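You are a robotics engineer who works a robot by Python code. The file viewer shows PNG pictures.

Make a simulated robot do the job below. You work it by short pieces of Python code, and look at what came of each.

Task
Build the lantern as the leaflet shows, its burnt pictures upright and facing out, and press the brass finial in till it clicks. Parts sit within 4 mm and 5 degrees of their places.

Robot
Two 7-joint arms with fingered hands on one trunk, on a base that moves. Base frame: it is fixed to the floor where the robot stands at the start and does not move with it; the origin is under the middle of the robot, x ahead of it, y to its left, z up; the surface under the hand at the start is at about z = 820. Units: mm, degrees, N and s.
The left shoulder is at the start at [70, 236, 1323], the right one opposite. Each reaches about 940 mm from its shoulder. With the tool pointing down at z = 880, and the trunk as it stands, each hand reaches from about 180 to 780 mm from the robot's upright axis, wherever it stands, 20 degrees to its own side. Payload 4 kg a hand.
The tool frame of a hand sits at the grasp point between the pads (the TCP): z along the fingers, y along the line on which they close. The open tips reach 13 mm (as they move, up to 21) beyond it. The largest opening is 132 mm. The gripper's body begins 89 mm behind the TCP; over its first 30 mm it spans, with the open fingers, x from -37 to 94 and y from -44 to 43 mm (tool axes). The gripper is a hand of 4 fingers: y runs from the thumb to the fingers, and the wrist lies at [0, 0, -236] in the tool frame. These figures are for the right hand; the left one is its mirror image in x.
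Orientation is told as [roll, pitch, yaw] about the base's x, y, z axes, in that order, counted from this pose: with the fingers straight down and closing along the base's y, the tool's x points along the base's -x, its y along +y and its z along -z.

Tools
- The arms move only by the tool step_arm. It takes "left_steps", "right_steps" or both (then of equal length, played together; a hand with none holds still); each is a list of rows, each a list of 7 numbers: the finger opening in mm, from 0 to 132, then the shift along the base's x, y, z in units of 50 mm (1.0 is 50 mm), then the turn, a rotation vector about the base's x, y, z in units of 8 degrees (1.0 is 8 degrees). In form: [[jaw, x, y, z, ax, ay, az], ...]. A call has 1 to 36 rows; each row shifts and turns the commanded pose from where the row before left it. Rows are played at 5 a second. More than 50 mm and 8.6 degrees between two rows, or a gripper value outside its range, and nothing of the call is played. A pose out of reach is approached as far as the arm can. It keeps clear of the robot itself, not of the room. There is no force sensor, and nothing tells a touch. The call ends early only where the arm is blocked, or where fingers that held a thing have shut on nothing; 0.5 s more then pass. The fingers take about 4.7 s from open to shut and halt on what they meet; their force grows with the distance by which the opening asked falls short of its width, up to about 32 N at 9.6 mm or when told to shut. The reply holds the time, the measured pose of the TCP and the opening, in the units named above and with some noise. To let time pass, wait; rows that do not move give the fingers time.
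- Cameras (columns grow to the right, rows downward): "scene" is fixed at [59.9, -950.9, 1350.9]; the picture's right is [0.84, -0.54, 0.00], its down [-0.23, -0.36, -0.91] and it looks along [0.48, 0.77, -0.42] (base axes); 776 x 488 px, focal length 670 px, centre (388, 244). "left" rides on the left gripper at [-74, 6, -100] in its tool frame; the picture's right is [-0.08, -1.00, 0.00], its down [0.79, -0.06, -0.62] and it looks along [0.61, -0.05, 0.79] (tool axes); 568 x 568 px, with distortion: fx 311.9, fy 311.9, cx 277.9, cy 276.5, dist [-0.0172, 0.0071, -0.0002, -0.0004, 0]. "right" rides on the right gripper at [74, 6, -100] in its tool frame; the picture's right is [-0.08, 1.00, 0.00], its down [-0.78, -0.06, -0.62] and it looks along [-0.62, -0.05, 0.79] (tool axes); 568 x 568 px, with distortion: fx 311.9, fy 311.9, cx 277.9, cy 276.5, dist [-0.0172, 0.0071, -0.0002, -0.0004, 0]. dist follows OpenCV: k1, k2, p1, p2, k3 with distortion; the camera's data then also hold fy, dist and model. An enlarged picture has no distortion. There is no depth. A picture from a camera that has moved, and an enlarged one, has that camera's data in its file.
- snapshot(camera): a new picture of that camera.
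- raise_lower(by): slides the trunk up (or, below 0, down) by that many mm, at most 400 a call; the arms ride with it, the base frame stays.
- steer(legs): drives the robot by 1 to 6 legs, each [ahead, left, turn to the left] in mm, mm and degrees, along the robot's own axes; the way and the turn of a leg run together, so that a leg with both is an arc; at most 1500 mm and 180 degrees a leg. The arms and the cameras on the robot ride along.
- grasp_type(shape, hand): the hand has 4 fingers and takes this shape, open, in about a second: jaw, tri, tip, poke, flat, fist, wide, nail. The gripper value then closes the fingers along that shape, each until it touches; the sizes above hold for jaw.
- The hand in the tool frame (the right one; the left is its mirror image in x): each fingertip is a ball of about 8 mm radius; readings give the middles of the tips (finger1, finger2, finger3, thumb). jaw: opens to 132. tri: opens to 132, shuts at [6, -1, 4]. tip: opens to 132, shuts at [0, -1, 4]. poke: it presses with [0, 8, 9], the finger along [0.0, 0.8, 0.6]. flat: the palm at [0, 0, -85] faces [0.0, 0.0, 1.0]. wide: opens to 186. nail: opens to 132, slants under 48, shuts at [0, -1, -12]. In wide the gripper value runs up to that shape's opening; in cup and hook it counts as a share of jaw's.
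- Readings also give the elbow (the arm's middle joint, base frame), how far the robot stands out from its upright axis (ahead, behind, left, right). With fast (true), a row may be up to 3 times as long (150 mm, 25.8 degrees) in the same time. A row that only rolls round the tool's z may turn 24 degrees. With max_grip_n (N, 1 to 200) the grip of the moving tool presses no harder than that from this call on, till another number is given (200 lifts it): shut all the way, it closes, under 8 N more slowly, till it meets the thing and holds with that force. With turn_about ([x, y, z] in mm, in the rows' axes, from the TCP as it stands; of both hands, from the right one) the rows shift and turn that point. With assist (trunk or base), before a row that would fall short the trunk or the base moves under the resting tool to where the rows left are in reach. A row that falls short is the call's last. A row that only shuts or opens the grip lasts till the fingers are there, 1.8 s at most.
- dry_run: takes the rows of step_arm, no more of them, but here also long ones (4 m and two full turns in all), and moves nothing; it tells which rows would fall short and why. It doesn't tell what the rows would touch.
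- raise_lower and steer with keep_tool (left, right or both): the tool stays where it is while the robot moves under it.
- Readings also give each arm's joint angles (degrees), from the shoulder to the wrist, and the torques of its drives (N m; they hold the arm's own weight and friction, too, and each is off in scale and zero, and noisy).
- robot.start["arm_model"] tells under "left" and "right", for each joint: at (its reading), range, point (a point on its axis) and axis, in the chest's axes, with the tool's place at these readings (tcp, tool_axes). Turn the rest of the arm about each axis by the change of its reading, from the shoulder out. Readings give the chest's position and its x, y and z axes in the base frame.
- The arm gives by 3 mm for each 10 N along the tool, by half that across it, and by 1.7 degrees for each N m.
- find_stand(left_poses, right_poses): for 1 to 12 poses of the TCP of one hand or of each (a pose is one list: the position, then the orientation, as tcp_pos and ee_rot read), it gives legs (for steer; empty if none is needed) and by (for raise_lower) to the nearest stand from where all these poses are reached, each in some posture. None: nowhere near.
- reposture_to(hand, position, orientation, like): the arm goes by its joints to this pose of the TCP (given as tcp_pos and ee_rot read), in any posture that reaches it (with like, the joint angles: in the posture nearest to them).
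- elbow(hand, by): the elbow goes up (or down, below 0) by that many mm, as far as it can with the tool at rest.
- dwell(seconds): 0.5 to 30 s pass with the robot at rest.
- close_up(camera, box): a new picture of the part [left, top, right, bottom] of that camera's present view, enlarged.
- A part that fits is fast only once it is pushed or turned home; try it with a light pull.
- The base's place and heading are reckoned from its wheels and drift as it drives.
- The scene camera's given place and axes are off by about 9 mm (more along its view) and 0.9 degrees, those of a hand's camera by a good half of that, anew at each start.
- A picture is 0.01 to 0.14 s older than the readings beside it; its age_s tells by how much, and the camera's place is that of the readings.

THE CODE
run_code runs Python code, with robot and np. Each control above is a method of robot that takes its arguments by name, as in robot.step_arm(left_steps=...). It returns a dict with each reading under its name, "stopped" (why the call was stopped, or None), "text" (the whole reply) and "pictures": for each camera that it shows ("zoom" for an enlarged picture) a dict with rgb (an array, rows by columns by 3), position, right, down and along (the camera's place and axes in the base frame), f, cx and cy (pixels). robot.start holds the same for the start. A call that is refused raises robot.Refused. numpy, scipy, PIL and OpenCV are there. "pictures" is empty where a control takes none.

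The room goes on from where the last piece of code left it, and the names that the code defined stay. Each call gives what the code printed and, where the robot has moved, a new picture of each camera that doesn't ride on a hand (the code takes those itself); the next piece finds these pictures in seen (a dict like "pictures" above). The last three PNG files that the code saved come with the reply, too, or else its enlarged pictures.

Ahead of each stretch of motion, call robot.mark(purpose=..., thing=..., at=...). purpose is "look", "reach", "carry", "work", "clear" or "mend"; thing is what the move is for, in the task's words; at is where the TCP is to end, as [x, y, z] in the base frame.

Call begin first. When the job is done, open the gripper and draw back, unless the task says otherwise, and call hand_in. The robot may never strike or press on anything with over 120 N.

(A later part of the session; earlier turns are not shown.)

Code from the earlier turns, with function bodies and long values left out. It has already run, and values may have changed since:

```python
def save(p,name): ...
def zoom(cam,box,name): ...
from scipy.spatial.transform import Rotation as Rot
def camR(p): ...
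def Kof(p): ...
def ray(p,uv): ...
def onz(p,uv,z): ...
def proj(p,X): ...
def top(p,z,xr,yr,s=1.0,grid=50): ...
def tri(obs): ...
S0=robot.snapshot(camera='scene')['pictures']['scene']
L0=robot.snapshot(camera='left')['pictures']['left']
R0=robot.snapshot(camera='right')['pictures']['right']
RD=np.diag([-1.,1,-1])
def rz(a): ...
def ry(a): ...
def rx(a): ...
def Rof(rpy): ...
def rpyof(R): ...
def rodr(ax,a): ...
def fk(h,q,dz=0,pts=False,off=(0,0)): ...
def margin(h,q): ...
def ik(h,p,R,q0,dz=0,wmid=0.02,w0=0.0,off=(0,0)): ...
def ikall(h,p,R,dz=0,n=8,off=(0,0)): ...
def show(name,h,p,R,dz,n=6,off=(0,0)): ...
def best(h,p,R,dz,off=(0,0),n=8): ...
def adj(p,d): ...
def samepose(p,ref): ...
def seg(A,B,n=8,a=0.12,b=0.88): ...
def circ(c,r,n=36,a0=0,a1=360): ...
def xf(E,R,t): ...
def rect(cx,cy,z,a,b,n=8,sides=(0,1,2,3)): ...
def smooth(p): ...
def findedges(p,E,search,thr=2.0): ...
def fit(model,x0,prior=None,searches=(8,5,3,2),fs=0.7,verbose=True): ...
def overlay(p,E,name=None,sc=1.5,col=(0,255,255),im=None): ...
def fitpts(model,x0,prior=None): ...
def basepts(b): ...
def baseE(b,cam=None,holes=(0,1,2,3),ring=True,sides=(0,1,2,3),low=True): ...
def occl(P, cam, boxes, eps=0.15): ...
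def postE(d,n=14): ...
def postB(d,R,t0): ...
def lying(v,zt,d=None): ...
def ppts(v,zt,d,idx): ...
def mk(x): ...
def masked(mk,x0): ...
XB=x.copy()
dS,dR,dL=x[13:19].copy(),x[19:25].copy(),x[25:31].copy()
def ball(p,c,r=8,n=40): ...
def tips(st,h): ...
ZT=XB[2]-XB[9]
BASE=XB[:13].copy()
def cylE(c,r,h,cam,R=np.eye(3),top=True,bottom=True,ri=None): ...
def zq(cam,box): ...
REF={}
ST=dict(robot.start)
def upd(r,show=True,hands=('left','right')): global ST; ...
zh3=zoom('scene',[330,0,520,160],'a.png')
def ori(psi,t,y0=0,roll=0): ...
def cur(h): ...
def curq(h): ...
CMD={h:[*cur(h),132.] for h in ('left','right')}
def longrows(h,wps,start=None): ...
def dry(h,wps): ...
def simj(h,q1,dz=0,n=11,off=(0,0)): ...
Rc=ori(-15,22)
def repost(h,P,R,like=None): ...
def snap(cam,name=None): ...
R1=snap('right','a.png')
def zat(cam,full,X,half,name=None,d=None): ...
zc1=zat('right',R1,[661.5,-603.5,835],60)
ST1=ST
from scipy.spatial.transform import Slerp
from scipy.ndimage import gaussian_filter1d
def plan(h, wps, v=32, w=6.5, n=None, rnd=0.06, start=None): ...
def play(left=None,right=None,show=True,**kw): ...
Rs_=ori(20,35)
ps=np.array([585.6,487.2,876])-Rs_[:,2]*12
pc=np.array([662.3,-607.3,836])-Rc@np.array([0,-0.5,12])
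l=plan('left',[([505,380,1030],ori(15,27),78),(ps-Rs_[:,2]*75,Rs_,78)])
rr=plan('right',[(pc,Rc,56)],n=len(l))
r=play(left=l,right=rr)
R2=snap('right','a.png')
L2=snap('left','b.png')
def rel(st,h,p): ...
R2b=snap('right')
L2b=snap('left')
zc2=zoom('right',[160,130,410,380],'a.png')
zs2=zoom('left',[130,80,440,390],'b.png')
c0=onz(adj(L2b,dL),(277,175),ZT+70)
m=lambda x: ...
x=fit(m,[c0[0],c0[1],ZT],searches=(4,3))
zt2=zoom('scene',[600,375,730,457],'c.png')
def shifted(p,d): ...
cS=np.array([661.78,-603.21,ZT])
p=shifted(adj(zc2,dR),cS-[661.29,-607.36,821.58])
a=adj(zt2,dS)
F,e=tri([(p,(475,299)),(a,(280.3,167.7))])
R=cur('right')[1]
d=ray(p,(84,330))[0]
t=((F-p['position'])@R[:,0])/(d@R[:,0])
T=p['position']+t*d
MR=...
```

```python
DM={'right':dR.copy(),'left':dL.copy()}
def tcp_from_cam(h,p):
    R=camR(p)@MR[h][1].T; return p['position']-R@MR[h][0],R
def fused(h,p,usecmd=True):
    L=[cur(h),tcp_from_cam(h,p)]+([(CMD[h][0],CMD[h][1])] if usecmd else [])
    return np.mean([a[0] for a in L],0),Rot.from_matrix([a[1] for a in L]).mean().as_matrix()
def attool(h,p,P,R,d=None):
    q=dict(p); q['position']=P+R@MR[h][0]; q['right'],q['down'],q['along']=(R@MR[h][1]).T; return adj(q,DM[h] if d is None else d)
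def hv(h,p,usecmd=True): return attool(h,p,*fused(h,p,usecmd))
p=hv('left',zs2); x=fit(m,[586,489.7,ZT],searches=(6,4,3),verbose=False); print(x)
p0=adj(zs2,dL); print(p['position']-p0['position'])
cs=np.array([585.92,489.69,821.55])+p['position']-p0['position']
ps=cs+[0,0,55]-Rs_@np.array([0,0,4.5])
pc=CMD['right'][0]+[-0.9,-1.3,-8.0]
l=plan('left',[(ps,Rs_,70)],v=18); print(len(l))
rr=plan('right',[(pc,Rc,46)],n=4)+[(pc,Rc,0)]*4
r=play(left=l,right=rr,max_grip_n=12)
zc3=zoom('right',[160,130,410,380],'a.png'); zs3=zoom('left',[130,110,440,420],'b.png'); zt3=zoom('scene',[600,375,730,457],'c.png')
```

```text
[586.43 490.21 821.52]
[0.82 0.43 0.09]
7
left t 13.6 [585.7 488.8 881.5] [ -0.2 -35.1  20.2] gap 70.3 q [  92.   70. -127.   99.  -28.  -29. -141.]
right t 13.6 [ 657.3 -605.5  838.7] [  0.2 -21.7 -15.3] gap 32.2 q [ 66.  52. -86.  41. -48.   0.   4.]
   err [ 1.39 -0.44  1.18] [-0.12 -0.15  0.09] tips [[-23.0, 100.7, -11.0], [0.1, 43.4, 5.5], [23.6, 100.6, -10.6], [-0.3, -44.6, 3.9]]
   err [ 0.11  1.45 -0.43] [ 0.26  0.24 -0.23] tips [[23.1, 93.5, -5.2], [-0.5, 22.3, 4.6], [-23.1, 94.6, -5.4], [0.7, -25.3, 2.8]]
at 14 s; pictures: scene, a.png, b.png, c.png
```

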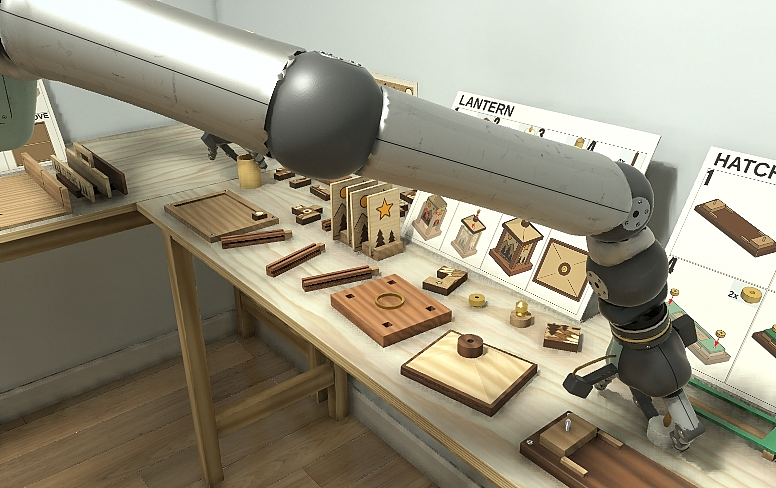

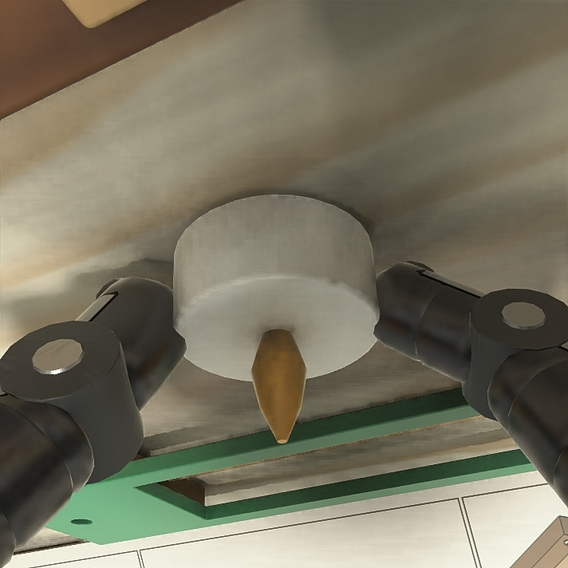

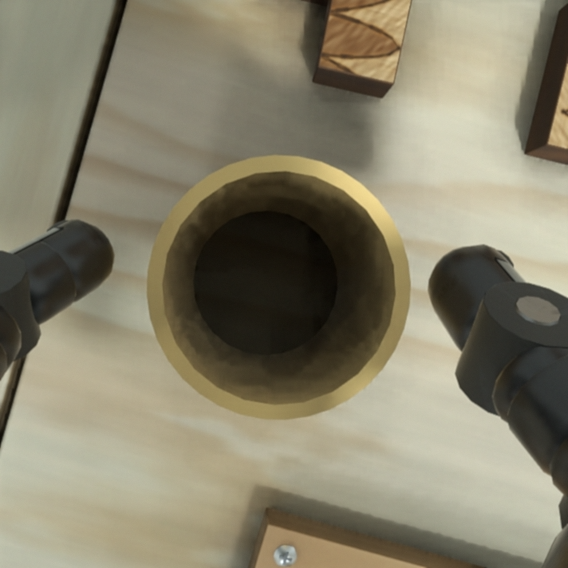

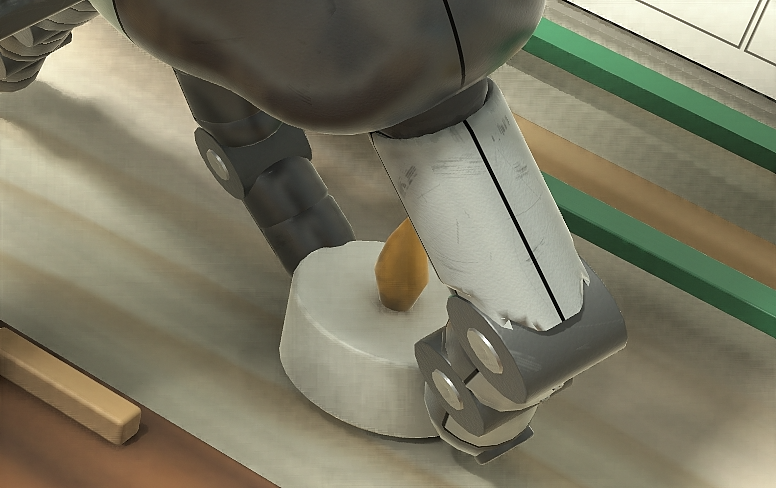

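```python
ps=CMD['left'][0]+rz(20)@np.array([-3.2,-1,0])
r=play(left=[(ps,Rs_,62)]+[(ps,Rs_,0)])
zs4=zoom('left',[130,110,440,420],'c.png')
assert 42<ST['left_finger_gap']<54
Rr_=ori(15,22)
pr=np.array([BASE[0],BASE[1],BASE[2]+12.5+5+9])-Rr_@np.array([0,-1,4])
robot.mark(purpose='carry',thing='candle to the ring (sleeve brought near)',at=[float(v) for v in pr])
pc=CMD['right'][0]
rr=plan('right',[(pc+[-5,5,70],Rc,0),([590,-400,935],ori(0,22),0),(pr+[0,-10,45],Rr_,0),(pr,Rr_,0)])
l=plan('left',[(ps+[-5,-10,70],Rs_,0),([520,210,985],ori(-15,35),0)],n=len(rr))
r=play(left=l,right=rr)
R4=snap('right','a.png'); L4=snap('left','b.png')
```

```text
left t 15.7 [582.3 485.9 881.4] [ -0.2 -35.1  20.2] gap 46.1 q [  92.   70. -127.  100.  -28.  -30. -140.]
   err [ 0.65 -1.3   1.08] [-0.12 -0.15  0.09] tips [[-22.7, 90.7, -3.4], [0.7, 29.1, 4.8], [22.4, 91.5, -3.4], [-0.1, -34.3, 2.2]]
STOPPED stopped in row 6 (right hand): the held thing left the tool; the commanded pose is now the measured one
left t 17.2 [572.5 459.7 951.2] [ -0.3 -35.3  18.3] gap 46.1 q [ 100.   75. -122.  110.  -42.  -31. -138.]
right t 17.2 [ 632.6 -543.7  916.9] [ -0.2 -22.1 -10.8] gap 14.6 q [ 70.  65. -81.  72. -57. -11.  14.]
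t: 17.2
left_tcp_pos: [572.5, 459.7, 951.2]
left_ee_rot: [-0.3, -35.3, 18.3]
left_finger_gap: 46.1
left_shape: tip
left_fingertips: [[-23.2, 78.8, 2.1], [0.7, 29.1, 4.8], [23.1, 78.7, 3.0], [-0.1, -34.3, 2.2]]
left_joint angles: [99.6, 75.2, -122.3, 109.6, -41.8, -31.2, -137.5]
left_joint torques: [11.68, -2.51, 8.8, -0.07, 0.81, -0.34, -0.07]
left_elbow: [185.8, 564.6, 1329.6]
right_tcp_pos: [632.6, -543.7, 916.9]
right_ee_rot: [-0.2, -22.1, -10.8]
right_finger_gap: 14.6
right_shape: tip
right_fingertips: [[23.4, 98.9, -8.8], [0.2, 10.9, 4.2], [-23.2, 99.2, -9.5], [0.1, -18.2, 3.2]]
right_joint angles: [70.1, 64.7, -80.9, 71.6, -57.1, -11.1, 13.5]
right_joint torques: [18.34, 5.68, 10.23, -1.46, 0.78, 0.27, 0.05]
right_elbow: [238.9, -535.1, 1265.7]
left joints allow a turn about the tool's z of: [40.0, -310.0]
right joints allow a turn about the tool's z of: [170.0, -200.0]
trunk travel left (down, up): [-802.0, 138.0]
robot x, y, heading: [-0.3, 2.0, -0.3]
stands out: [680.0, 288.0, 640.0, 605.0]
chest position: [4.2, -0.7, 1322.6]
chest axes: [[1.0, 0.0, -0.0028], [0.0, 1.0, 0.0], [0.0028, 0.0, 1.0]]
stopped in row 6 (right hand): the held thing left the tool; the commanded pose is now the measured one
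   err [0. 0. 0.] [0. 0. 0.] tips [[-23.2, 78.8, 2.1], [0.7, 29.1, 4.8], [23.1, 78.7, 3.0], [-0.1, -34.3, 2.2]]
   err [0. 0. 0.] [0. 0. 0.] tips [[23.4, 98.9, -8.8], [0.2, 10.9, 4.2], [-23.2, 99.2, -9.5], [0.1, -18.2, 3.2]]
at 18 s; pictures: scene, c.png, a.png, b.png
```

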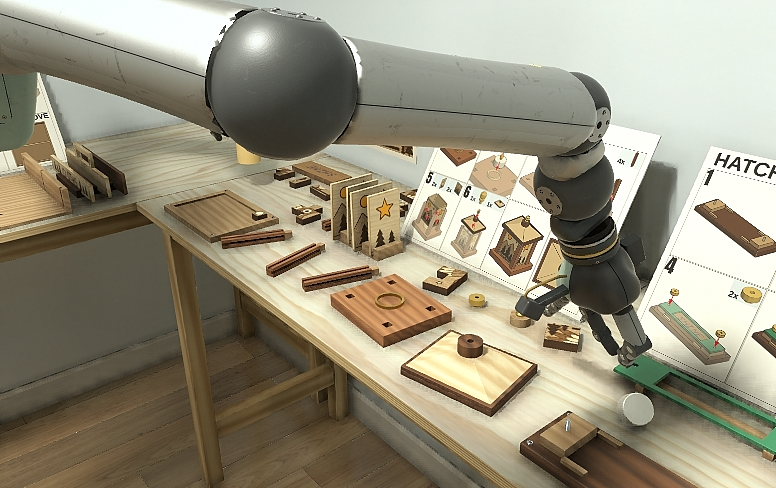

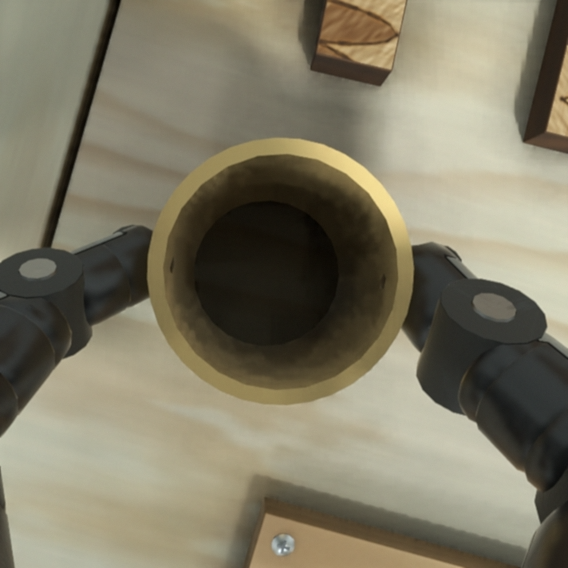

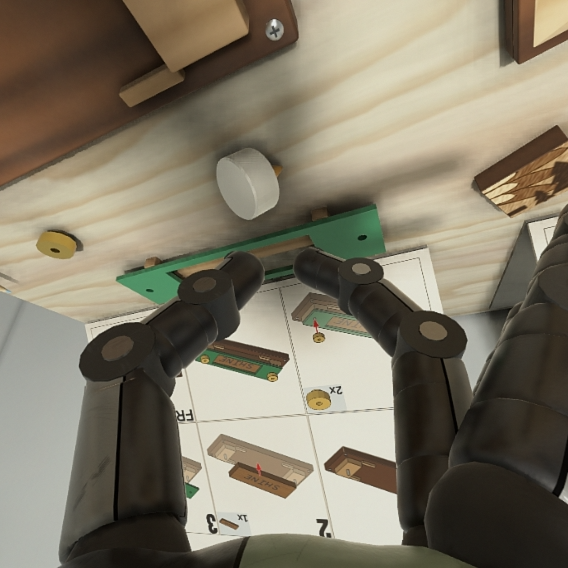

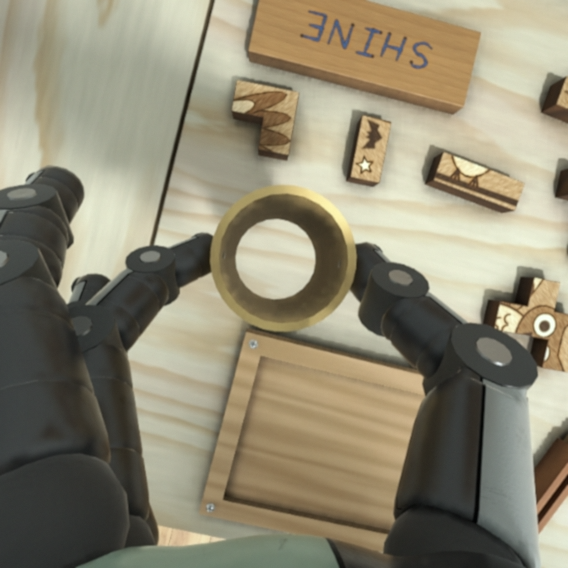

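```python
zc5=zoom('right',[190,125,310,245],'a.png'); zt5=zoom('scene',[575,370,705,452],'b.png'); zs5=zoom('left',[130,110,440,420],'c.png')
```

```text
at 18 s; pictures: a.png, b.png, c.png
```

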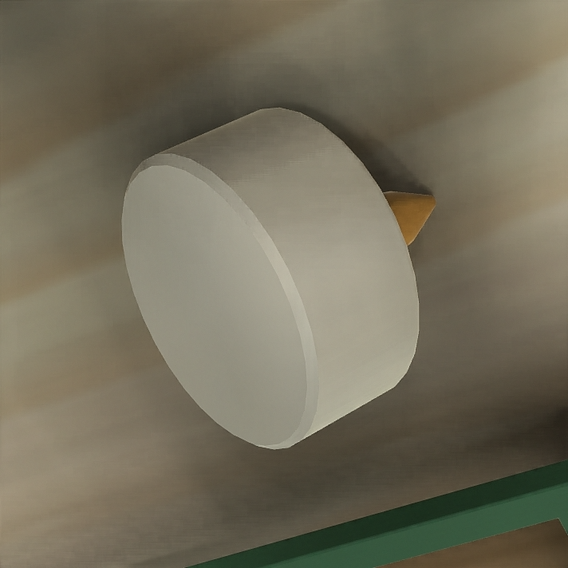

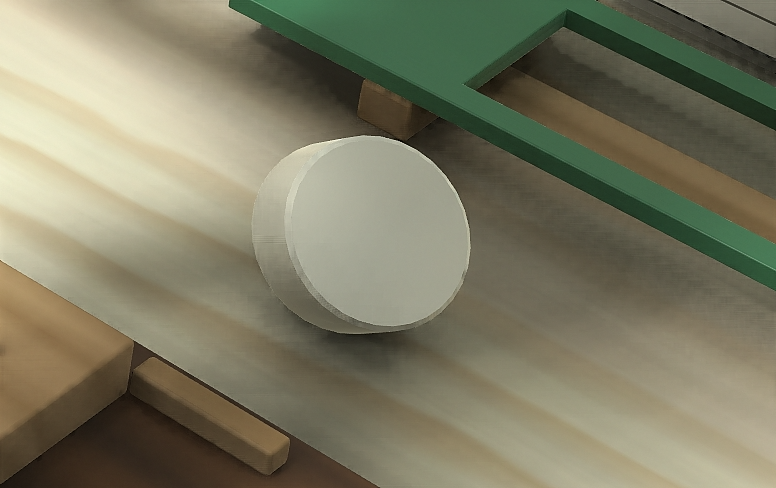

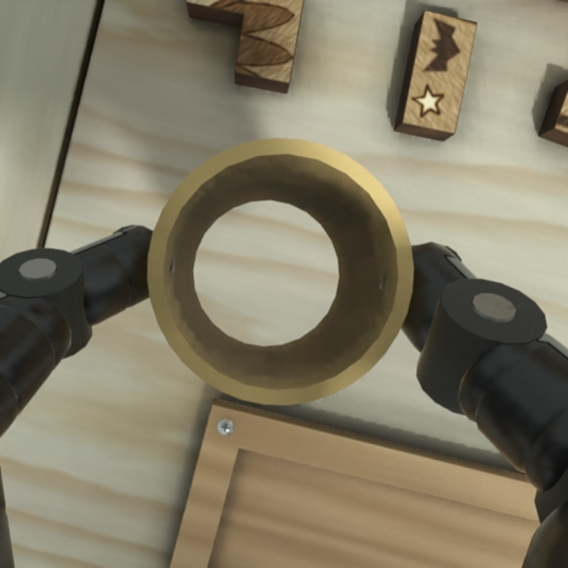

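```python
# where were the tips on the candle?
p=adj(zc3,dR); m=lambda x:[(p,cylE(x[:3],19,16.4,p))]
x=fit(m,[661.3,-607.3,821.6],searches=(10,6,3)); print(x)
p=shifted(p,cS-x); a=adj(zt3,dS)
for nm,uv in [('finger',(408,303)),('thumb',(142,327))]:
    d=ray(p,uv)[0]; t=-77.9/(d@Rc[:,0]); X=p['position']+t*d; print(nm,rz(15)@(X-cS))
def axR(az,el): return rz(az)@ry(90-el)
def candE(x,cam):
    R=axR(x[3],x[4]); c=x[:3]-R[:,2]*8.5; v=R.T@(cam['position']-c); a=np.degrees(np.arctan2(v[1],v[0])); da=np.degrees(np.arccos(min(1,19/np.hypot(v[0],v[1]))))
    E=[]
    if v[2]<8: E+=[circ((0,0,0),18,30,a+100,a+260),circ((0,0,0),18,20,a-80,a+80),circ((0,0,16.4),19,30,a-.9*da,a+.9*da)]
    else: E+=[circ((0,0,16.4),19,40),circ((0,0,0.7),18.8,24,a-.9*da,a+.9*da)]
    for s in (-1,1):
        b=np.radians(a+s*da); E.append(seg((19*np.cos(b),19*np.sin(b),1),(19*np.cos(b),19*np.sin(b),16),10))
    return xf(np.vstack(E),R,c)
p=hv('right',zc5); a=adj(zt5,dS)
def mm(x):
    R=axR(x[3],x[4]); c=x[:3]-R[:,2]*8.5
    return [(p,[c,c+R[:,2]*37.4],[(214,306),(435,200)]),(shifted(a,x[5:8]),[c],[(380,230)])]
x=fitpts(mm,[655,-580,841,50,-42,0,-3,0],lambda x:np.r_[(x[5:8]-[0,-3,-0.5])/1.5,(x[4]+42)/2]); print(x)
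m=lambda x:[(p,candE(x,p)),(shifted(a,x[5:8]),candE(x,a))]
x=fit(m,x,lambda x:(x[5:8]-[0,-3,-0.5])/1.5,searches=(12,8,5,3)); print(x); XC=x.copy()
overlay(*m(x)[0],'a.png'); overlay(*m(x)[1],'b.png');
```

```text
n 88 ok 80 med px 0.40 inl 0.81
  sd [0.11 0.04 0.09]
[ 662.31 -606.59  821.81]
finger [ 2.08 24.71 10.39]
thumb [  1.43 -25.28  12.  ]
  pts rms 0.5134462460897732
[ 653.38 -568.47  840.24   64.26  -40.3    -0.68   -2.58   -0.97]
  n 100 ok 90 med px 0.42 inl 0.80
  n 100 ok 99 med px 0.82 inl 0.55
  sd [0.1  0.04 0.12 0.15 0.14 0.6  0.39 0.53]
[ 653.49 -568.61  840.58   61.15  -42.83    1.77   -0.71   -2.34]
at 18 s; pictures: a.png, b.png
```

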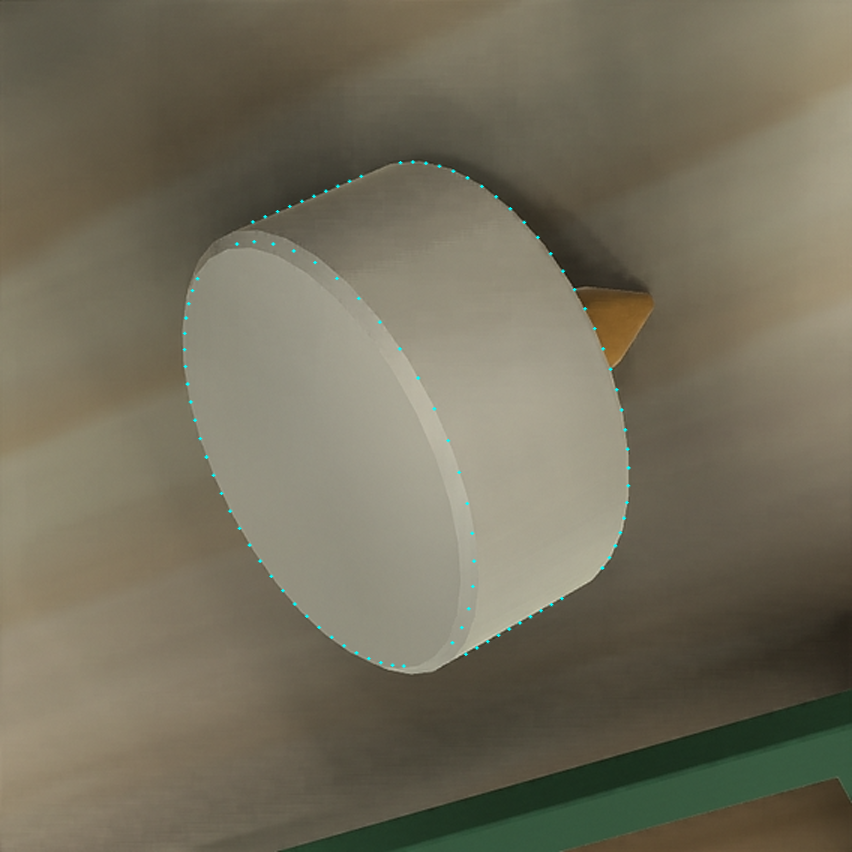

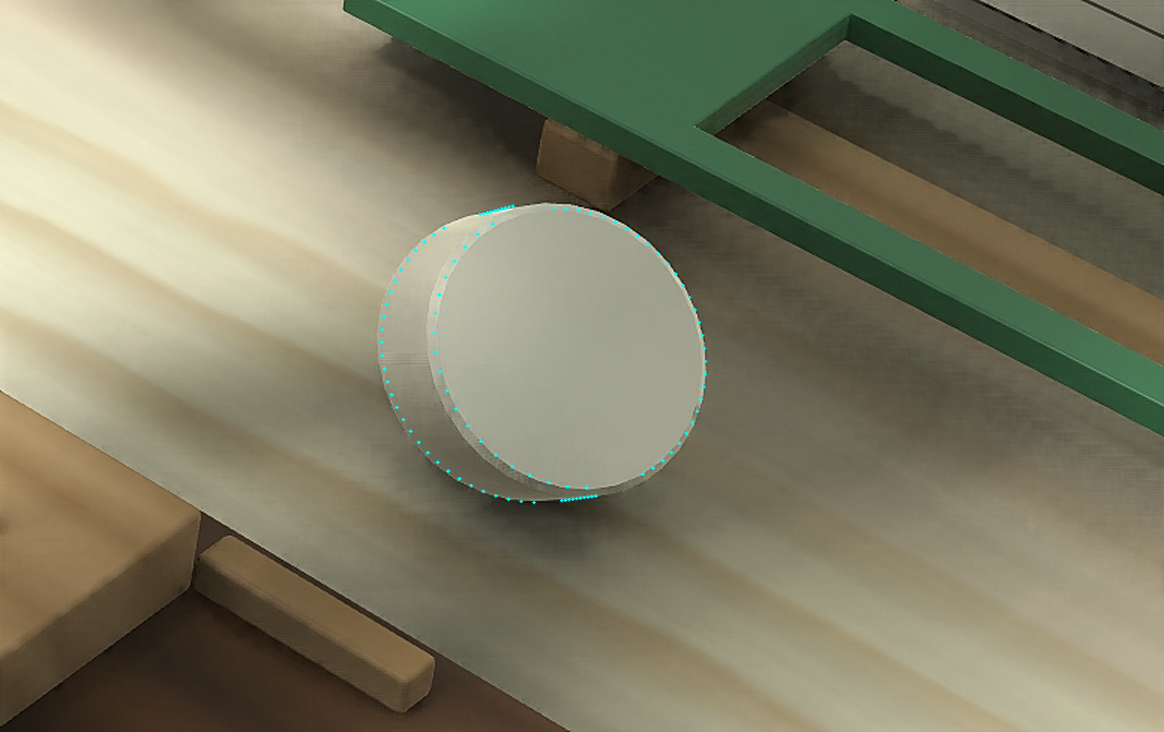

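```python
def intool(h,p): return attool(h,p,np.zeros(3),np.eye(3))
def onx(p,uv,x):
    d=ray(p,uv); return p['position']+d*((x-p['position'][0])/d[:,0])[:,None]
for p,uv in [(R4,[(433,329),(360,268),(117,348),(204,284)]),(R2,[(493,344),(423,270),(74,365),(160,289)]),(R1,[(505,345),(491,272),(76,363),(86,293)])]:
    print(onx(intool('right',p),uv,np.array([9,8,11,10.]))[:,1:].round().tolist())
Sx=adj(S0,dS); Rx=adj(R0,dR)
for nm,a,b in [('screw',(569,413),(112,166)),('block',(575,413),(110,134)),('hbase corner',(520,444),(123,114)),('green',(613,370),(204,279)),('green2',(637,353),(191,251)),('roofNL',(401,367),(279,68)),('roofFL',(451,330),(312,165)),('roofFR',(537,365),(220,204)),('roofNR',(491,404),(174,121)),('knob',(470,341),(241,153)),('fin',(522,302),(298,243))]:
    print(nm,*tri([(Sx,a),(Rx,b)]))
save(REF['roof'],'a.png'); save(REF['rroof'],'b.png'); save(REF['rack2'],'c.png')
```

```text
[[42.0, -41.0], [28.0, -10.0], [-45.0, -44.0], [-26.0, -16.0]]
[[54.0, -47.0], [49.0, -14.0], [-55.0, -49.0], [-42.0, -18.0]]
[[57.0, -47.0], [70.0, -17.0], [-55.0, -48.0], [-68.0, -17.0]]
screw [ 554.79 -548.6   865.81] [1.9752332895207758, 1.9752332895207332]
block [ 535.57 -549.49  866.36] [22.508273983714513, 22.508273983714513]
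hbase corner [ 503.5  -528.16  830.85] [1.7529672938127243, 1.7529672938126146]
green [ 744.32 -477.73  826.25] [21.464439094570526, 21.46443909457041]
green2 [ 715.38 -498.22  848.8 ] [17.471542431104854, 17.471542431105014]
roofNL [ 472.07 -330.99  832.02] [0.9477305811733647, 0.9477305811731253]
roofFL [ 583.9  -295.46  833.27] [0.09408236518785879, 0.09408236518787697]
roofFR [ 627.52 -429.24  834.64] [1.3060599382571334, 1.3060599382570495]
roofNR [ 514.95 -463.91  839.93] [1.3212237905392803, 1.3212237905390918]
knob [ 548.44 -381.95  874.2 ] [0.5798729966395234, 0.5798729966393913]
fin [ 692.94 -321.37  857.27] [2.4673597355116246, 2.4673597355118178]
at 18 s; pictures: a.png, b.png, c.png
```

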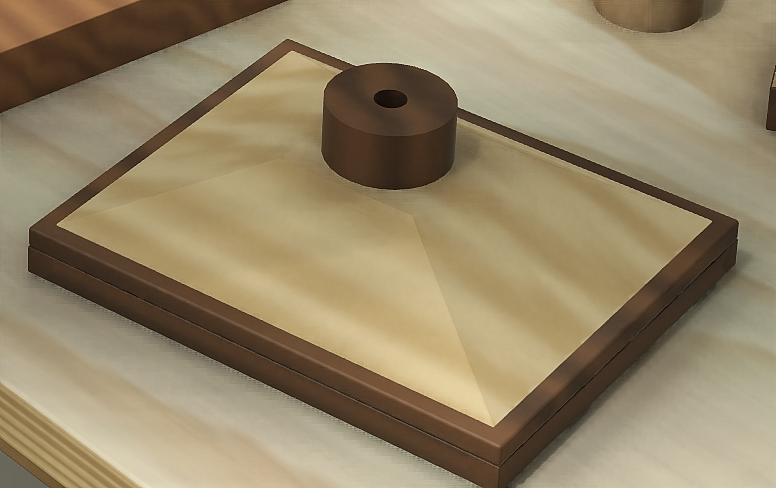

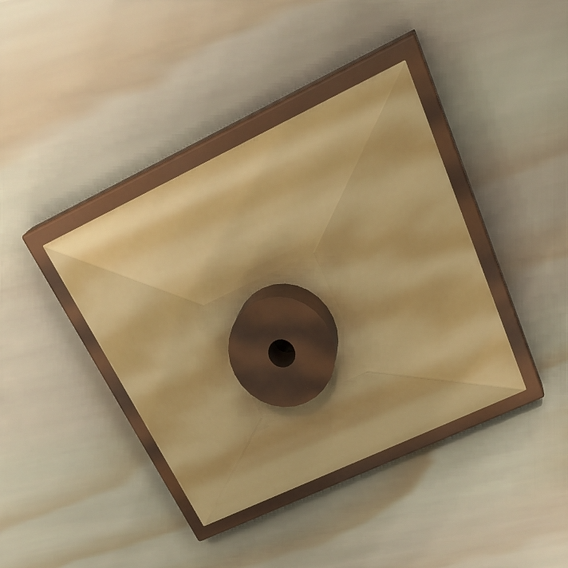

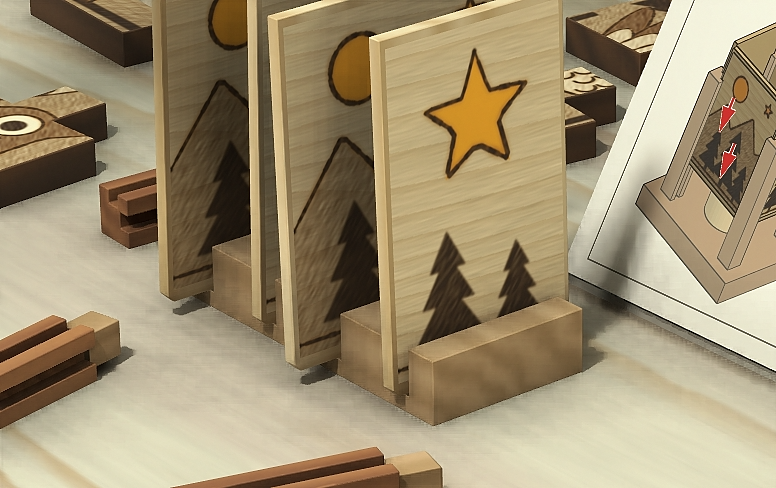

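```python
def chain(x,pts,rs):
    out=[]
    for (a,b),(ra,rb) in zip(zip(pts[:-1],pts[1:]),zip(rs[:-1],rs[1:])):
        for t in np.linspace(0,1,5): out.append([x,a[0]+(b[0]-a[0])*t,a[1]+(b[1]-a[1])*t,ra+(rb-ra)*t])
    return out
def handS(h,g,shape='tip',droop=0.):
    G=[0,14.6,56,132]; I=lambda v:np.interp(g,G,v)
    f=[(24,-88),(I([38,42,54,57]),I([-41,-41,-47,-47])),(I([21,28,49,70]),I([-10,-10,-14,-17])),(g/2+8,5)]
    th=[(-24,-90),(-I([41,45,55,55]),I([-43,-44,-49,-48])),(-I([20,26,42,68]),I([-15,-16,-18,-17])),(-g/2-9.5,3.7)]
    idle=(np.array([(24,-88),(64,-54),(88,-30),(101,-11)])*(1-droop)+np.array([(24,-88),(57,-47),(70,-17),(74,5)])*droop).tolist()
    parts={'f2':chain(0,f,[10,11,9.5,7.5]),'th':chain(0,th,[12,13,11.5,9]),
           'f1':chain(23,idle if shape=='tip' else f,[10,11,9.5,7.5]),'f3':chain(-23,f if shape=='jaw' else idle,[10,11,9.5,7.5]),
           'palm':[[x,y,z,20] for x in(-19,0,19) for y in (-25,0,25) for z in (-107,-125,-140)],
           'plate':[[-44,y,z,6] for y in (-15,0,15) for z in(-105,-135)],
           'cam':[[x,y,z,9] for x,z in[(81,-102),(72,-109),(88,-111),(79,-118),(93,-117),(85,-124)] for y in(-2,14)]+[[55,6,-115,7]],
           'wrist':[[0,0,z,42] for z in(-170,-200,-236)]}
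    names=sum([[k]*len(v) for k,v in parts.items()],[]); S=np.vstack(list(parts.values())).astype(float)
    if h=='left': S[:,0]*=-1
    return S,names
def bx(cx,cy,yaw,a,b,hgt,z0=0): return (rz(yaw),np.array([cx,cy,ZT]),(-a,-b,z0),(a,b,hgt))
W={'table':(rz(7),np.array([390,0,ZT]),(0,-1500,-25),(600,900,0)),
   'base':bx(BASE[0],BASE[1],BASE[3],63,75,20),'roof':bx(549.5,-380,17,59,70,16),'roof2':bx(549.5,-380,17,38,45,27),'knob':bx(549.5,-380,17,17,17,53),
   'hbase':bx(572,-690,7,47,165,14),'hblock':bx(558,-570,7,36,22,28),'screw':bx(558,-562,0,8,18,46),'green':bx(750,-622,7,32,125,25),
   'puzA':bx(712,-390,45,24,24,16),'fin':bx(689,-320,0,16,16,42),'nut':bx(677,-243,0,13,13,14),'puzB':bx(675,-160,20,38,26,16),
   'leaf':(rz(7)@ry(20),np.array([745,-180,ZT]),(0,-200,0),(10,200,300)),'leaf2':(rz(7)@ry(20),np.array([812,-640,ZT]),(0,-200,0),(10,200,300)),
   'tray':bx(459,322,7,79,103,13)}
PV={'P1':XB[31:34].copy(),'P2':XB[34:37].copy(),'P3':XB[37:40].copy()}; PD=np.array([8.9,120,5.9,14.3,3,5])
for k,v in PV.items(): R,t=lying(v,ZT); W[k]=(R,t,(-9,-9,-15),(9,9,120))
def clear(h,path,shape='tip',droop=0.,skip=(),lim=15,gap=None,extra=None):
    res={}
    for i,(p,R,g) in enumerate(path):
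        S,nm=handS(h,g if gap is None else gap,shape,droop)
        if extra is not None: S=np.vstack([S,extra]); nm=nm+['held']*len(extra)
        C=S[:,:3]@R.T+p
        for k,(Rb,t,lo,hi) in W.items():
            if k in skip: continue
            o=(C-t)@Rb; q=np.maximum(np.array(lo)-o,o-np.array(hi)); d=np.linalg.norm(np.maximum(q,0),axis=1)+np.minimum(q.max(1),0)-S[:,3]
            for j in np.where(d<lim)[0]:
                key=(k,nm[j])
                if key not in res or d[j]<res[key][0]: res[key]=(round(float(d[j]),1),i)
    print('clearance:',sorted(res.items(),key=lambda a:a[1]))
def track(h,path,dz=0,q=None,off=(0,0),every=3):
    q=curq(h) if q is None else q
    for i,(p,R,g) in enumerate(path):
        q,e=ik(h,p,R,q,dz,w0=0.03,off=off)
        if i%every==0 or i==len(path)-1 or e>1: print(i,np.round(q),round(e,1),round(margin(h,q)))
    return q
cc=np.array([653.4,-568.5,840.4]); TP=np.array([0,-1,4.3])
for tp in (30,40):
    Ra=ori(63,-tp); Rb=ori(-28,48,0,8)
    pa=cc-Ra@TP
    way=plan('right',[(pa-Ra[:,2]*50,Ra,54),(pa,Ra,54)])
    sl=Slerp([0,1],Rot.from_matrix([Ra,Rb])); fl=Ra.T@axR(63,-41.5)[:,2]
    turn=[(cc+[0,0,12*np.sin(np.pi*s)**.5]-sl(s).as_matrix()@TP,sl(s).as_matrix(),35) for s in np.linspace(0,0.9999,13)]
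    print([round(float(np.degrees(np.arcsin((R@fl)[2])))) for p,R,g in turn])
    clear('right',way); clear('right',turn,droop=1)
    for dz in (-100,-160):
        print('tp',tp,'dz',dz); q=ik('right',*cur('right'),curq('right'),dz,w0=.03)[0]; track('right',way+turn,dz,q,every=5)
```

```text
[-41, -36, -29, -22, -15, -8, -1, 6, 13, 20, 26, 32, 36]
clearance: [(('screw', 'f1'), (3.4, 17)), (('table', 'th'), (10.2, 17)), (('green', 'th'), (10.5, 17)), (('table', 'f2'), (10.6, 17)), (('hbase', 'f2'), (11.0, 17)), (('table', 'f3'), (12.9, 17)), (('hblock', 'f1'), (13.8, 17)), (('hblock', 'f2'), (14.8, 17))]
clearance: [(('hblock', 'f1'), (-6.3, 1)), (('hbase', 'f1'), (-5.6, 4)), (('hbase', 'f3'), (-3.7, 0)), (('table', 'f3'), (-0.9, 0)), (('table', 'f1'), (-0.0, 8)), (('screw', 'f1'), (3.9, 0)), (('hblock', 'th'), (4.4, 12)), (('table', 'th'), (6.7, 12)), (('hbase', 'th'), (8.8, 12)), (('screw', 'palm'), (9.3, 12)), (('green', 'f3'), (10.2, 10)), (('table', 'f2'), (10.6, 0)), (('screw', 'th'), (13.0, 12)), (('green', 'th'), (14.5, 0))]
tp 30 dz -100
0 [ 89.  65. -90.  73. -69.  -7.  16.] 0.0 15
5 [ 100.   45. -118.   49.  -73.   12.   -9.] 0.0 11
9 [  94.   23. -147.   20.  -74.   39.  -33.] 4.8 0
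10 [  93.   22. -147.   20.  -76.   37.  -38.] 12.5 0
11 [  92.   20. -147.   19.  -77.   35.  -43.] 19.4 0
12 [  91.   19. -147.   19.  -78.   33.  -48.] 25.6 0
13 [  91.   18. -147.   18.  -79.   30.  -54.] 30.9 0
14 [  89.   17. -147.   18.  -80.   28.  -58.] 34.9 0
15 [  88.   17. -147.   17.  -78.   27.  -59.] 36.3 0
16 [  86.   18. -147.   17.  -77.   27.  -59.] 36.5 0
17 [  85.   18. -147.   17.  -76.   27.  -58.] 36.7 0
18 [  85.   18. -147.   17.  -76.   27.  -59.] 36.7 0
19 [  87.   20. -147.   18.  -73.   31.  -51.] 26.0 0
20 [  88.   22. -147.   18.  -70.   34.  -43.] 13.8 0
25 [  88.   59. -102.   64.  -59.   -6.   -4.] 0.0 25
30 [ 59.  75. -82.  89. -22. -30.  28.] 0.0 55
tp 30 dz -160
0 [101.  65. -97.  74. -74.  -4.  17.] 0.0 10
5 [ 110.   44. -126.   50.  -75.   18.   -9.] 0.0 9
9 [ 100.   23. -147.   21.  -81.   39.  -38.] 7.0 0
10 [  99.   22. -147.   21.  -82.   37.  -43.] 14.1 0
11 [  98.   20. -147.   20.  -83.   35.  -48.] 20.4 0
12 [  97.   19. -147.   20.  -84.   32.  -53.] 25.9 0
13 [  97.   19. -147.   21.  -84.   30.  -57.] 30.7 0
14 [  96.   18. -147.   21.  -84.   27.  -61.] 34.0 0
15 [  93.   17. -147.   18.  -84.   27.  -64.] 33.9 0
16 [  92.   18. -147.   18.  -82.   26.  -64.] 33.0 0
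17 [  91.   18. -147.   18.  -81.   26.  -63.] 32.7 0
18 [  91.   18. -147.   18.  -81.   26.  -63.] 32.7 0
19 [  93.   20. -147.   19.  -79.   30.  -56.] 23.3 0
20 [  94.   22. -147.   19.  -77.   34.  -48.] 12.0 0
25 [  99.   60. -108.   67.  -64.   -3.   -2.] 0.0 20
30 [ 71.  78. -86.  94. -31. -30.  33.] 0.0 50
[-42, -35, -28, -20, -12, -4, 4, 12, 20, 28, 35, 41, 46]
clearance: [(('screw', 'f1'), (7.4, 17)), (('green', 'th'), (7.8, 17)), (('table', 'f3'), (8.1, 17)), (('table', 'th'), (10.1, 17)), (('table', 'f2'), (10.7, 17)), (('hbase', 'f2'), (11.1, 17))]
clearance: [(('hbase', 'f3'), (-5.7, 0)), (('hbase', 'f1'), (-5.6, 4)), (('table', 'f3'), (-4.1, 0)), (('hblock', 'f1'), (-4.1, 1)), (('table', 'f1'), (-1.5, 8)), (('hblock', 'th'), (4.4, 12)), (('screw', 'f1'), (4.9, 0)), (('table', 'th'), (6.7, 12)), (('green', 'f3'), (8.1, 10)), (('hbase', 'th'), (8.8, 12)), (('screw', 'palm'), (9.3, 12)), (('table', 'f2'), (10.7, 0)), (('green', 'th'), (10.8, 0)), (('screw', 'th'), (13.0, 12))]
tp 40 dz -100
0 [ 89.  65. -90.  73. -69.  -7.  16.] 0.0 15
5 [ 100.   41. -122.   45.  -74.   14.   -9.] 0.0 10
8 [  93.   21. -147.   20.  -76.   37.  -27.] 7.1 0
9 [  92.   20. -147.   19.  -78.   35.  -32.] 16.3 0
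10 [  91.   19. -147.   19.  -79.   32.  -37.] 24.7 0
11 [  90.   17. -147.   18.  -81.   29.  -42.] 32.2 0
12 [  89.   16. -147.   18.  -82.   27.  -47.] 38.9 0
13 [  88.   14. -147.   17.  -83.   23.  -52.] 44.6 0
14 [  87.   13. -147.   16.  -83.   21.  -57.] 48.9 0
15 [  85.   13. -147.   16.  -82.   19.  -59.] 50.1 0
16 [  84.   14. -147.   16.  -81.   19.  -58.] 49.7 0
17 [  83.   15. -147.   15.  -80.   19.  -58.] 49.6 0
18 [  83.   15. -147.   16.  -80.   19.  -58.] 49.6 0
19 [  85.   17. -147.   16.  -78.   23.  -50.] 39.2 0
20 [  86.   19. -147.   17.  -75.   28.  -42.] 27.1 0
21 [  87.   21. -147.   18.  -71.   32.  -34.] 13.0 0
25 [  91.   55. -107.   61.  -62.   -5.   -2.] 0.0 22
30 [ 61.  75. -84.  89. -22. -30.  29.] 0.0 55
tp 40 dz -160
0 [101.  65. -97.  73. -74.  -4.  18.] 0.0 10
5 [ 109.   39. -130.   46.  -77.   20.   -8.] 0.0 7
8 [  99.   22. -147.   21.  -82.   37.  -32.] 8.8 0
9 [  98.   20. -147.   20.  -84.   35.  -37.] 17.3 0
10 [  98.   19. -147.   22.  -84.   31.  -41.] 25.1 0
11 [  98.   19. -147.   24.  -84.   28.  -44.] 32.5 0
12 [  97.   18. -147.   26.  -84.   25.  -47.] 39.2 0
13 [  97.   17. -147.   27.  -84.   22.  -51.] 45.3 0
14 [  96.   17. -147.   27.  -84.   19.  -55.] 49.6 0
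15 [  93.   16. -147.   23.  -84.   18.  -59.] 48.0 0
16 [  90.   16. -147.   20.  -84.   18.  -61.] 44.9 0
17 [  89.   16. -147.   18.  -84.   18.  -62.] 43.8 0
18 [  89.   16. -147.   18.  -84.   18.  -62.] 43.8 0
19 [  90.   17. -147.   17.  -83.   23.  -55.] 34.8 0
20 [  92.   19. -147.   18.  -81.   27.  -47.] 23.9 0
21 [  93.   21. -147.   18.  -78.   31.  -39.] 10.7 0
25 [ 101.   55. -112.   63.  -67.   -3.   -0.] 0.0 17
30 [ 72.  78. -88.  94. -31. -30.  33.] 0.0 50
at 18 s; pictures: none, as the robot has not moved
```

```python
print('right leg foot',onz(Rx,[(85,45),(92,75)],0)); print('left legs',onz(Sx,[(215,485),(247,340),(335,415)],0))
Lx=adj(L0,dL); print('base outline z=0..200',onz(Lx,[(220,207),(370,200)],200),onz(Lx,[(258,250),(323,252)],250))
print('torso low',[np.round(Sx['position']+ray(Sx,uv)[0]*(y-Sx['position'][1])/ray(Sx,uv)[0][1]) for uv in[(38,135),(10,152),(38,70)] for y in(-100,0)])
for off in [(60,-100),(100,-100),(100,-150),(60,-200),(120,-200)]:
    for dz in (0,-80):
        Ra=ori(63,-42,0,5); Rb=ori(-28,48,0,9)
        o=[]
        for P,R in [(cc-Ra@TP,Ra),(cc-Ra@TP+[0,0,50],Ra),(cc,Rb),(cc,ori(-10,0)),([545,-190,860],ori(10,0))]:
            s=ikall('right',P,R,dz,8,off); s=[q for q in s if q[2]<-40 and q[1]<90]; o.append((round(margin('right',s[0])),np.round(s[0]).tolist()) if s else None)
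        print(off,dz,[a and a[0] for a in o],o[0] and o[0][1],'L',best('left',[540,-186,905],ori(-55,35),dz,off))
```

```text
right leg foot [[ 410.84 -965.35    0.  ]
 [ 492.7  -979.81    0.  ]]
left legs [[ 394.23  471.51    0.  ]
 [ 736.03 1107.08    0.  ]
 [ 808.03  553.35    0.  ]]
base outline z=0..200 [[  61.49  258.63  200.  ]
 [ 129.94 -246.84  200.  ]] [[ -70.35  119.97  250.  ]
 [ -59.17 -113.36  250.  ]]
torso low [array([ 124., -100., 1151.]), array([ 131.,    0., 1127.]), array([  91., -100., 1136.]), array([  95.,    0., 1110.]), array([ 139., -100., 1223.]), array([ 147.,    0., 1208.])]
(60, -100) 0 [None, 11, 47, 16, 20] None L 14
(60, -100) -80 [None, 0, 37, 15, 21] None L 22
(100, -100) 0 [None, None, 41, 23, 21] None L 16
(100, -100) -80 [None, None, 30, 15, 21] None L 22
(100, -150) 0 [None, None, None, 19, 21] None L 9
(100, -150) -80 [None, None, None, 15, 22] None L 17
(60, -200) 0 [None, None, 41, 18, 20] None L 5
(60, -200) -80 [1, None, 31, 16, 21] [64.0, -3.0, -54.0, 3.0, 77.0, -110.0, 139.0] L 11
(120, -200) 0 [None, None, None, 17, 21] None L 9
(120, -200) -80 [None, None, 21, 16, 22] None L 10
at 18 s; pictures: none, as the robot has not moved
```

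```python
seeds=[np.array(s,float) for s in ([95,25,-135,45,-72,25,-50],[40,0,-10,50,70,-70,130],[50,10,60,50,60,-40,130],[90,10,120,50,60,10,100],[40,30,10,40,-40,-100,-100])]
def bests(h,P,R,dz,off,seeds):
    b=None
    for s in seeds:
        for j7 in (s[6],s[6]-150 if s[6]>0 else s[6]+150):
            q,e=ik(h,np.array(P,float),R,np.r_[s[:6],j7],dz,off=off)
            if e<1 and (b is None or margin(h,q)>margin(h,b)): b=q
    return b
for off in [(0,0),(60,-100),(100,-150),(100,-300)]:
    for dz in (60,0,-80):
        o=[]
        for tp,roll in [(15,0),(25,0),(25,4),(35,0),(25,-10),(35,-10)]:
            Ra=ori(63,-tp,0,roll); b=bests('right',cc-Ra@TP,Ra,dz,off,seeds); o.append(None if b is None else (round(margin('right',b)),round(b[2])))
        print(off,dz,o)
S,nm=handS('right',132); a=adj(zh3,dS); C=S[:,:3]@RD.T+[516.8,-332.5,1156.9]
overlay(a,np.vstack([ball(a,c,r) for c,r,n in zip(C,S[:,3],nm) if n in('cam','plate','f1','th')]),'a.png');
```

```text
(0, 0) 60 [None, None, None, None, None, None]
(0, 0) 0 [None, None, None, None, (23, -25), (14, -32)]
(0, 0) -80 [(19, -5), (17, -16), None, None, (29, 111), (28, 118)]
(60, -100) 60 [(27, -5), (29, -19), (24, -16), (23, -28), (31, -18), (30, -33)]
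(60, -100) 0 [(20, 122), (17, 111), (24, 118), (19, 113), (17, -29), (13, -15)]
(60, -100) -80 [(16, 119), (12, 114), (17, 118), (12, 100), (8, -130), (4, -137)]
(100, -150) 60 [(17, -15), (16, -29), (16, -26), (13, -14), (18, -8), (14, -20)]
(100, -150) 0 [(13, -122), (9, -130), (8, -132), (4, -137), (10, -126), (6, -134)]
(100, -150) -80 [(11, -130), (8, -137), (7, -139), (2, -145), (9, -135), (5, -142)]
(100, -300) 60 [(15, -121), (9, -129), (8, -133), (10, -46), (11, -21), (7, -30)]
(100, -300) 0 [(14, -126), (10, -135), (9, -136), (2, -145), (10, -133), (4, -140)]
(100, -300) -80 [(14, -132), (8, -139), (6, -141), (0, -147), (9, -138), (2, -145)]
at 18 s; pictures: a.png
```

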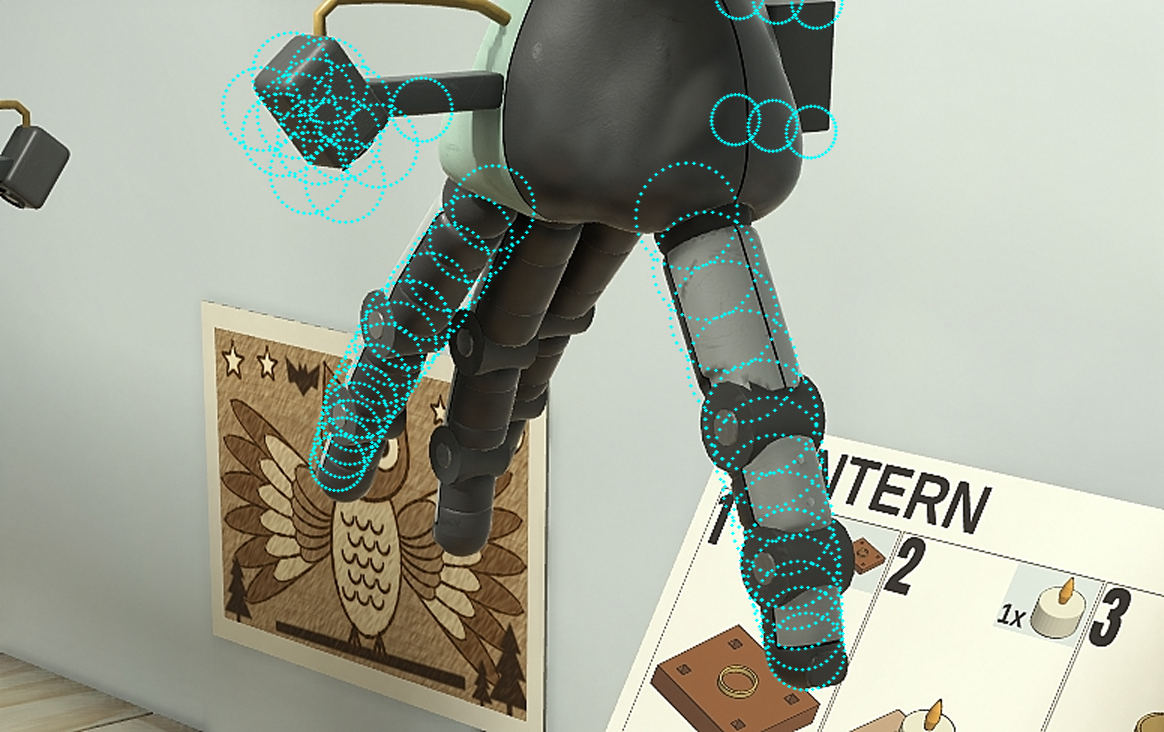

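```python
robot.mark(purpose='mend',thing='fallen candle',at=[654,-567,844])
r=upd(robot.steer(legs=[[100,-150,0]],keep_tool='right')); print(r['text'])
for h in CMD: CMD[h][0],CMD[h][1]=cur(h)
R6=snap('right','a.png'); L6=snap('left','b.png'); zs6=zoom('left',[130,110,440,420],'c.png')
```

```text
left t 21.9 [672.5 310.7 950.7] [ -0.3 -35.2  18.3] gap 46.1 q [ 100.   75. -122.  110.  -42.  -31. -137.]
right t 21.9 [ 632.4 -543.6  917.6] [ -0.1 -22.1 -10.9] gap 0.5 q [ 64.  71. -79. 110. -63. -28.  42.]
t: 21.9
left_tcp_pos: [672.5, 310.7, 950.7]
left_ee_rot: [-0.3, -35.2, 18.3]
left_finger_gap: 46.1
left_shape: tip
left_fingertips: [[-22.5, 78.6, 4.0], [0.7, 29.1, 4.8], [23.4, 78.2, 4.2], [-0.1, -34.3, 2.2]]
left_joint angles: [99.6, 75.1, -122.2, 109.6, -41.9, -31.1, -137.4]
left_joint torques: [11.95, -3.01, 9.07, 0.08, 0.9, -0.35, -0.12]
left_elbow: [284.8, 415.8, 1325.7]
right_tcp_pos: [632.4, -543.6, 917.6]
right_ee_rot: [-0.1, -22.1, -10.9]
right_finger_gap: 0.5
right_shape: tip
right_fingertips: [[22.9, 95.9, -5.8], [0.3, 4.7, 4.9], [-23.2, 96.7, -6.3], [0.1, -10.5, 4.1]]
right_joint angles: [64.1, 70.8, -78.9, 109.8, -63.3, -28.2, 42.1]
right_joint torques: [14.52, 6.05, 9.69, -0.51, 0.64, 0.04, 0.0]
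right_elbow: [302.9, -704.5, 1266.8]
trunk travel left (down, up): [-802.0, 138.0]
robot x, y, heading: [97.8, -148.3, 0.1]
stands out: [602.0, 288.0, 640.0, 626.0]
chest position: [103.2, -149.2, 1322.6]
chest axes: [[1.0, -0.0004, -0.0025], [0.0004, 1.0, -0.0003], [0.0025, 0.0003, 1.0]]
at 22 s; pictures: scene, a.png, b.png, c.png
```

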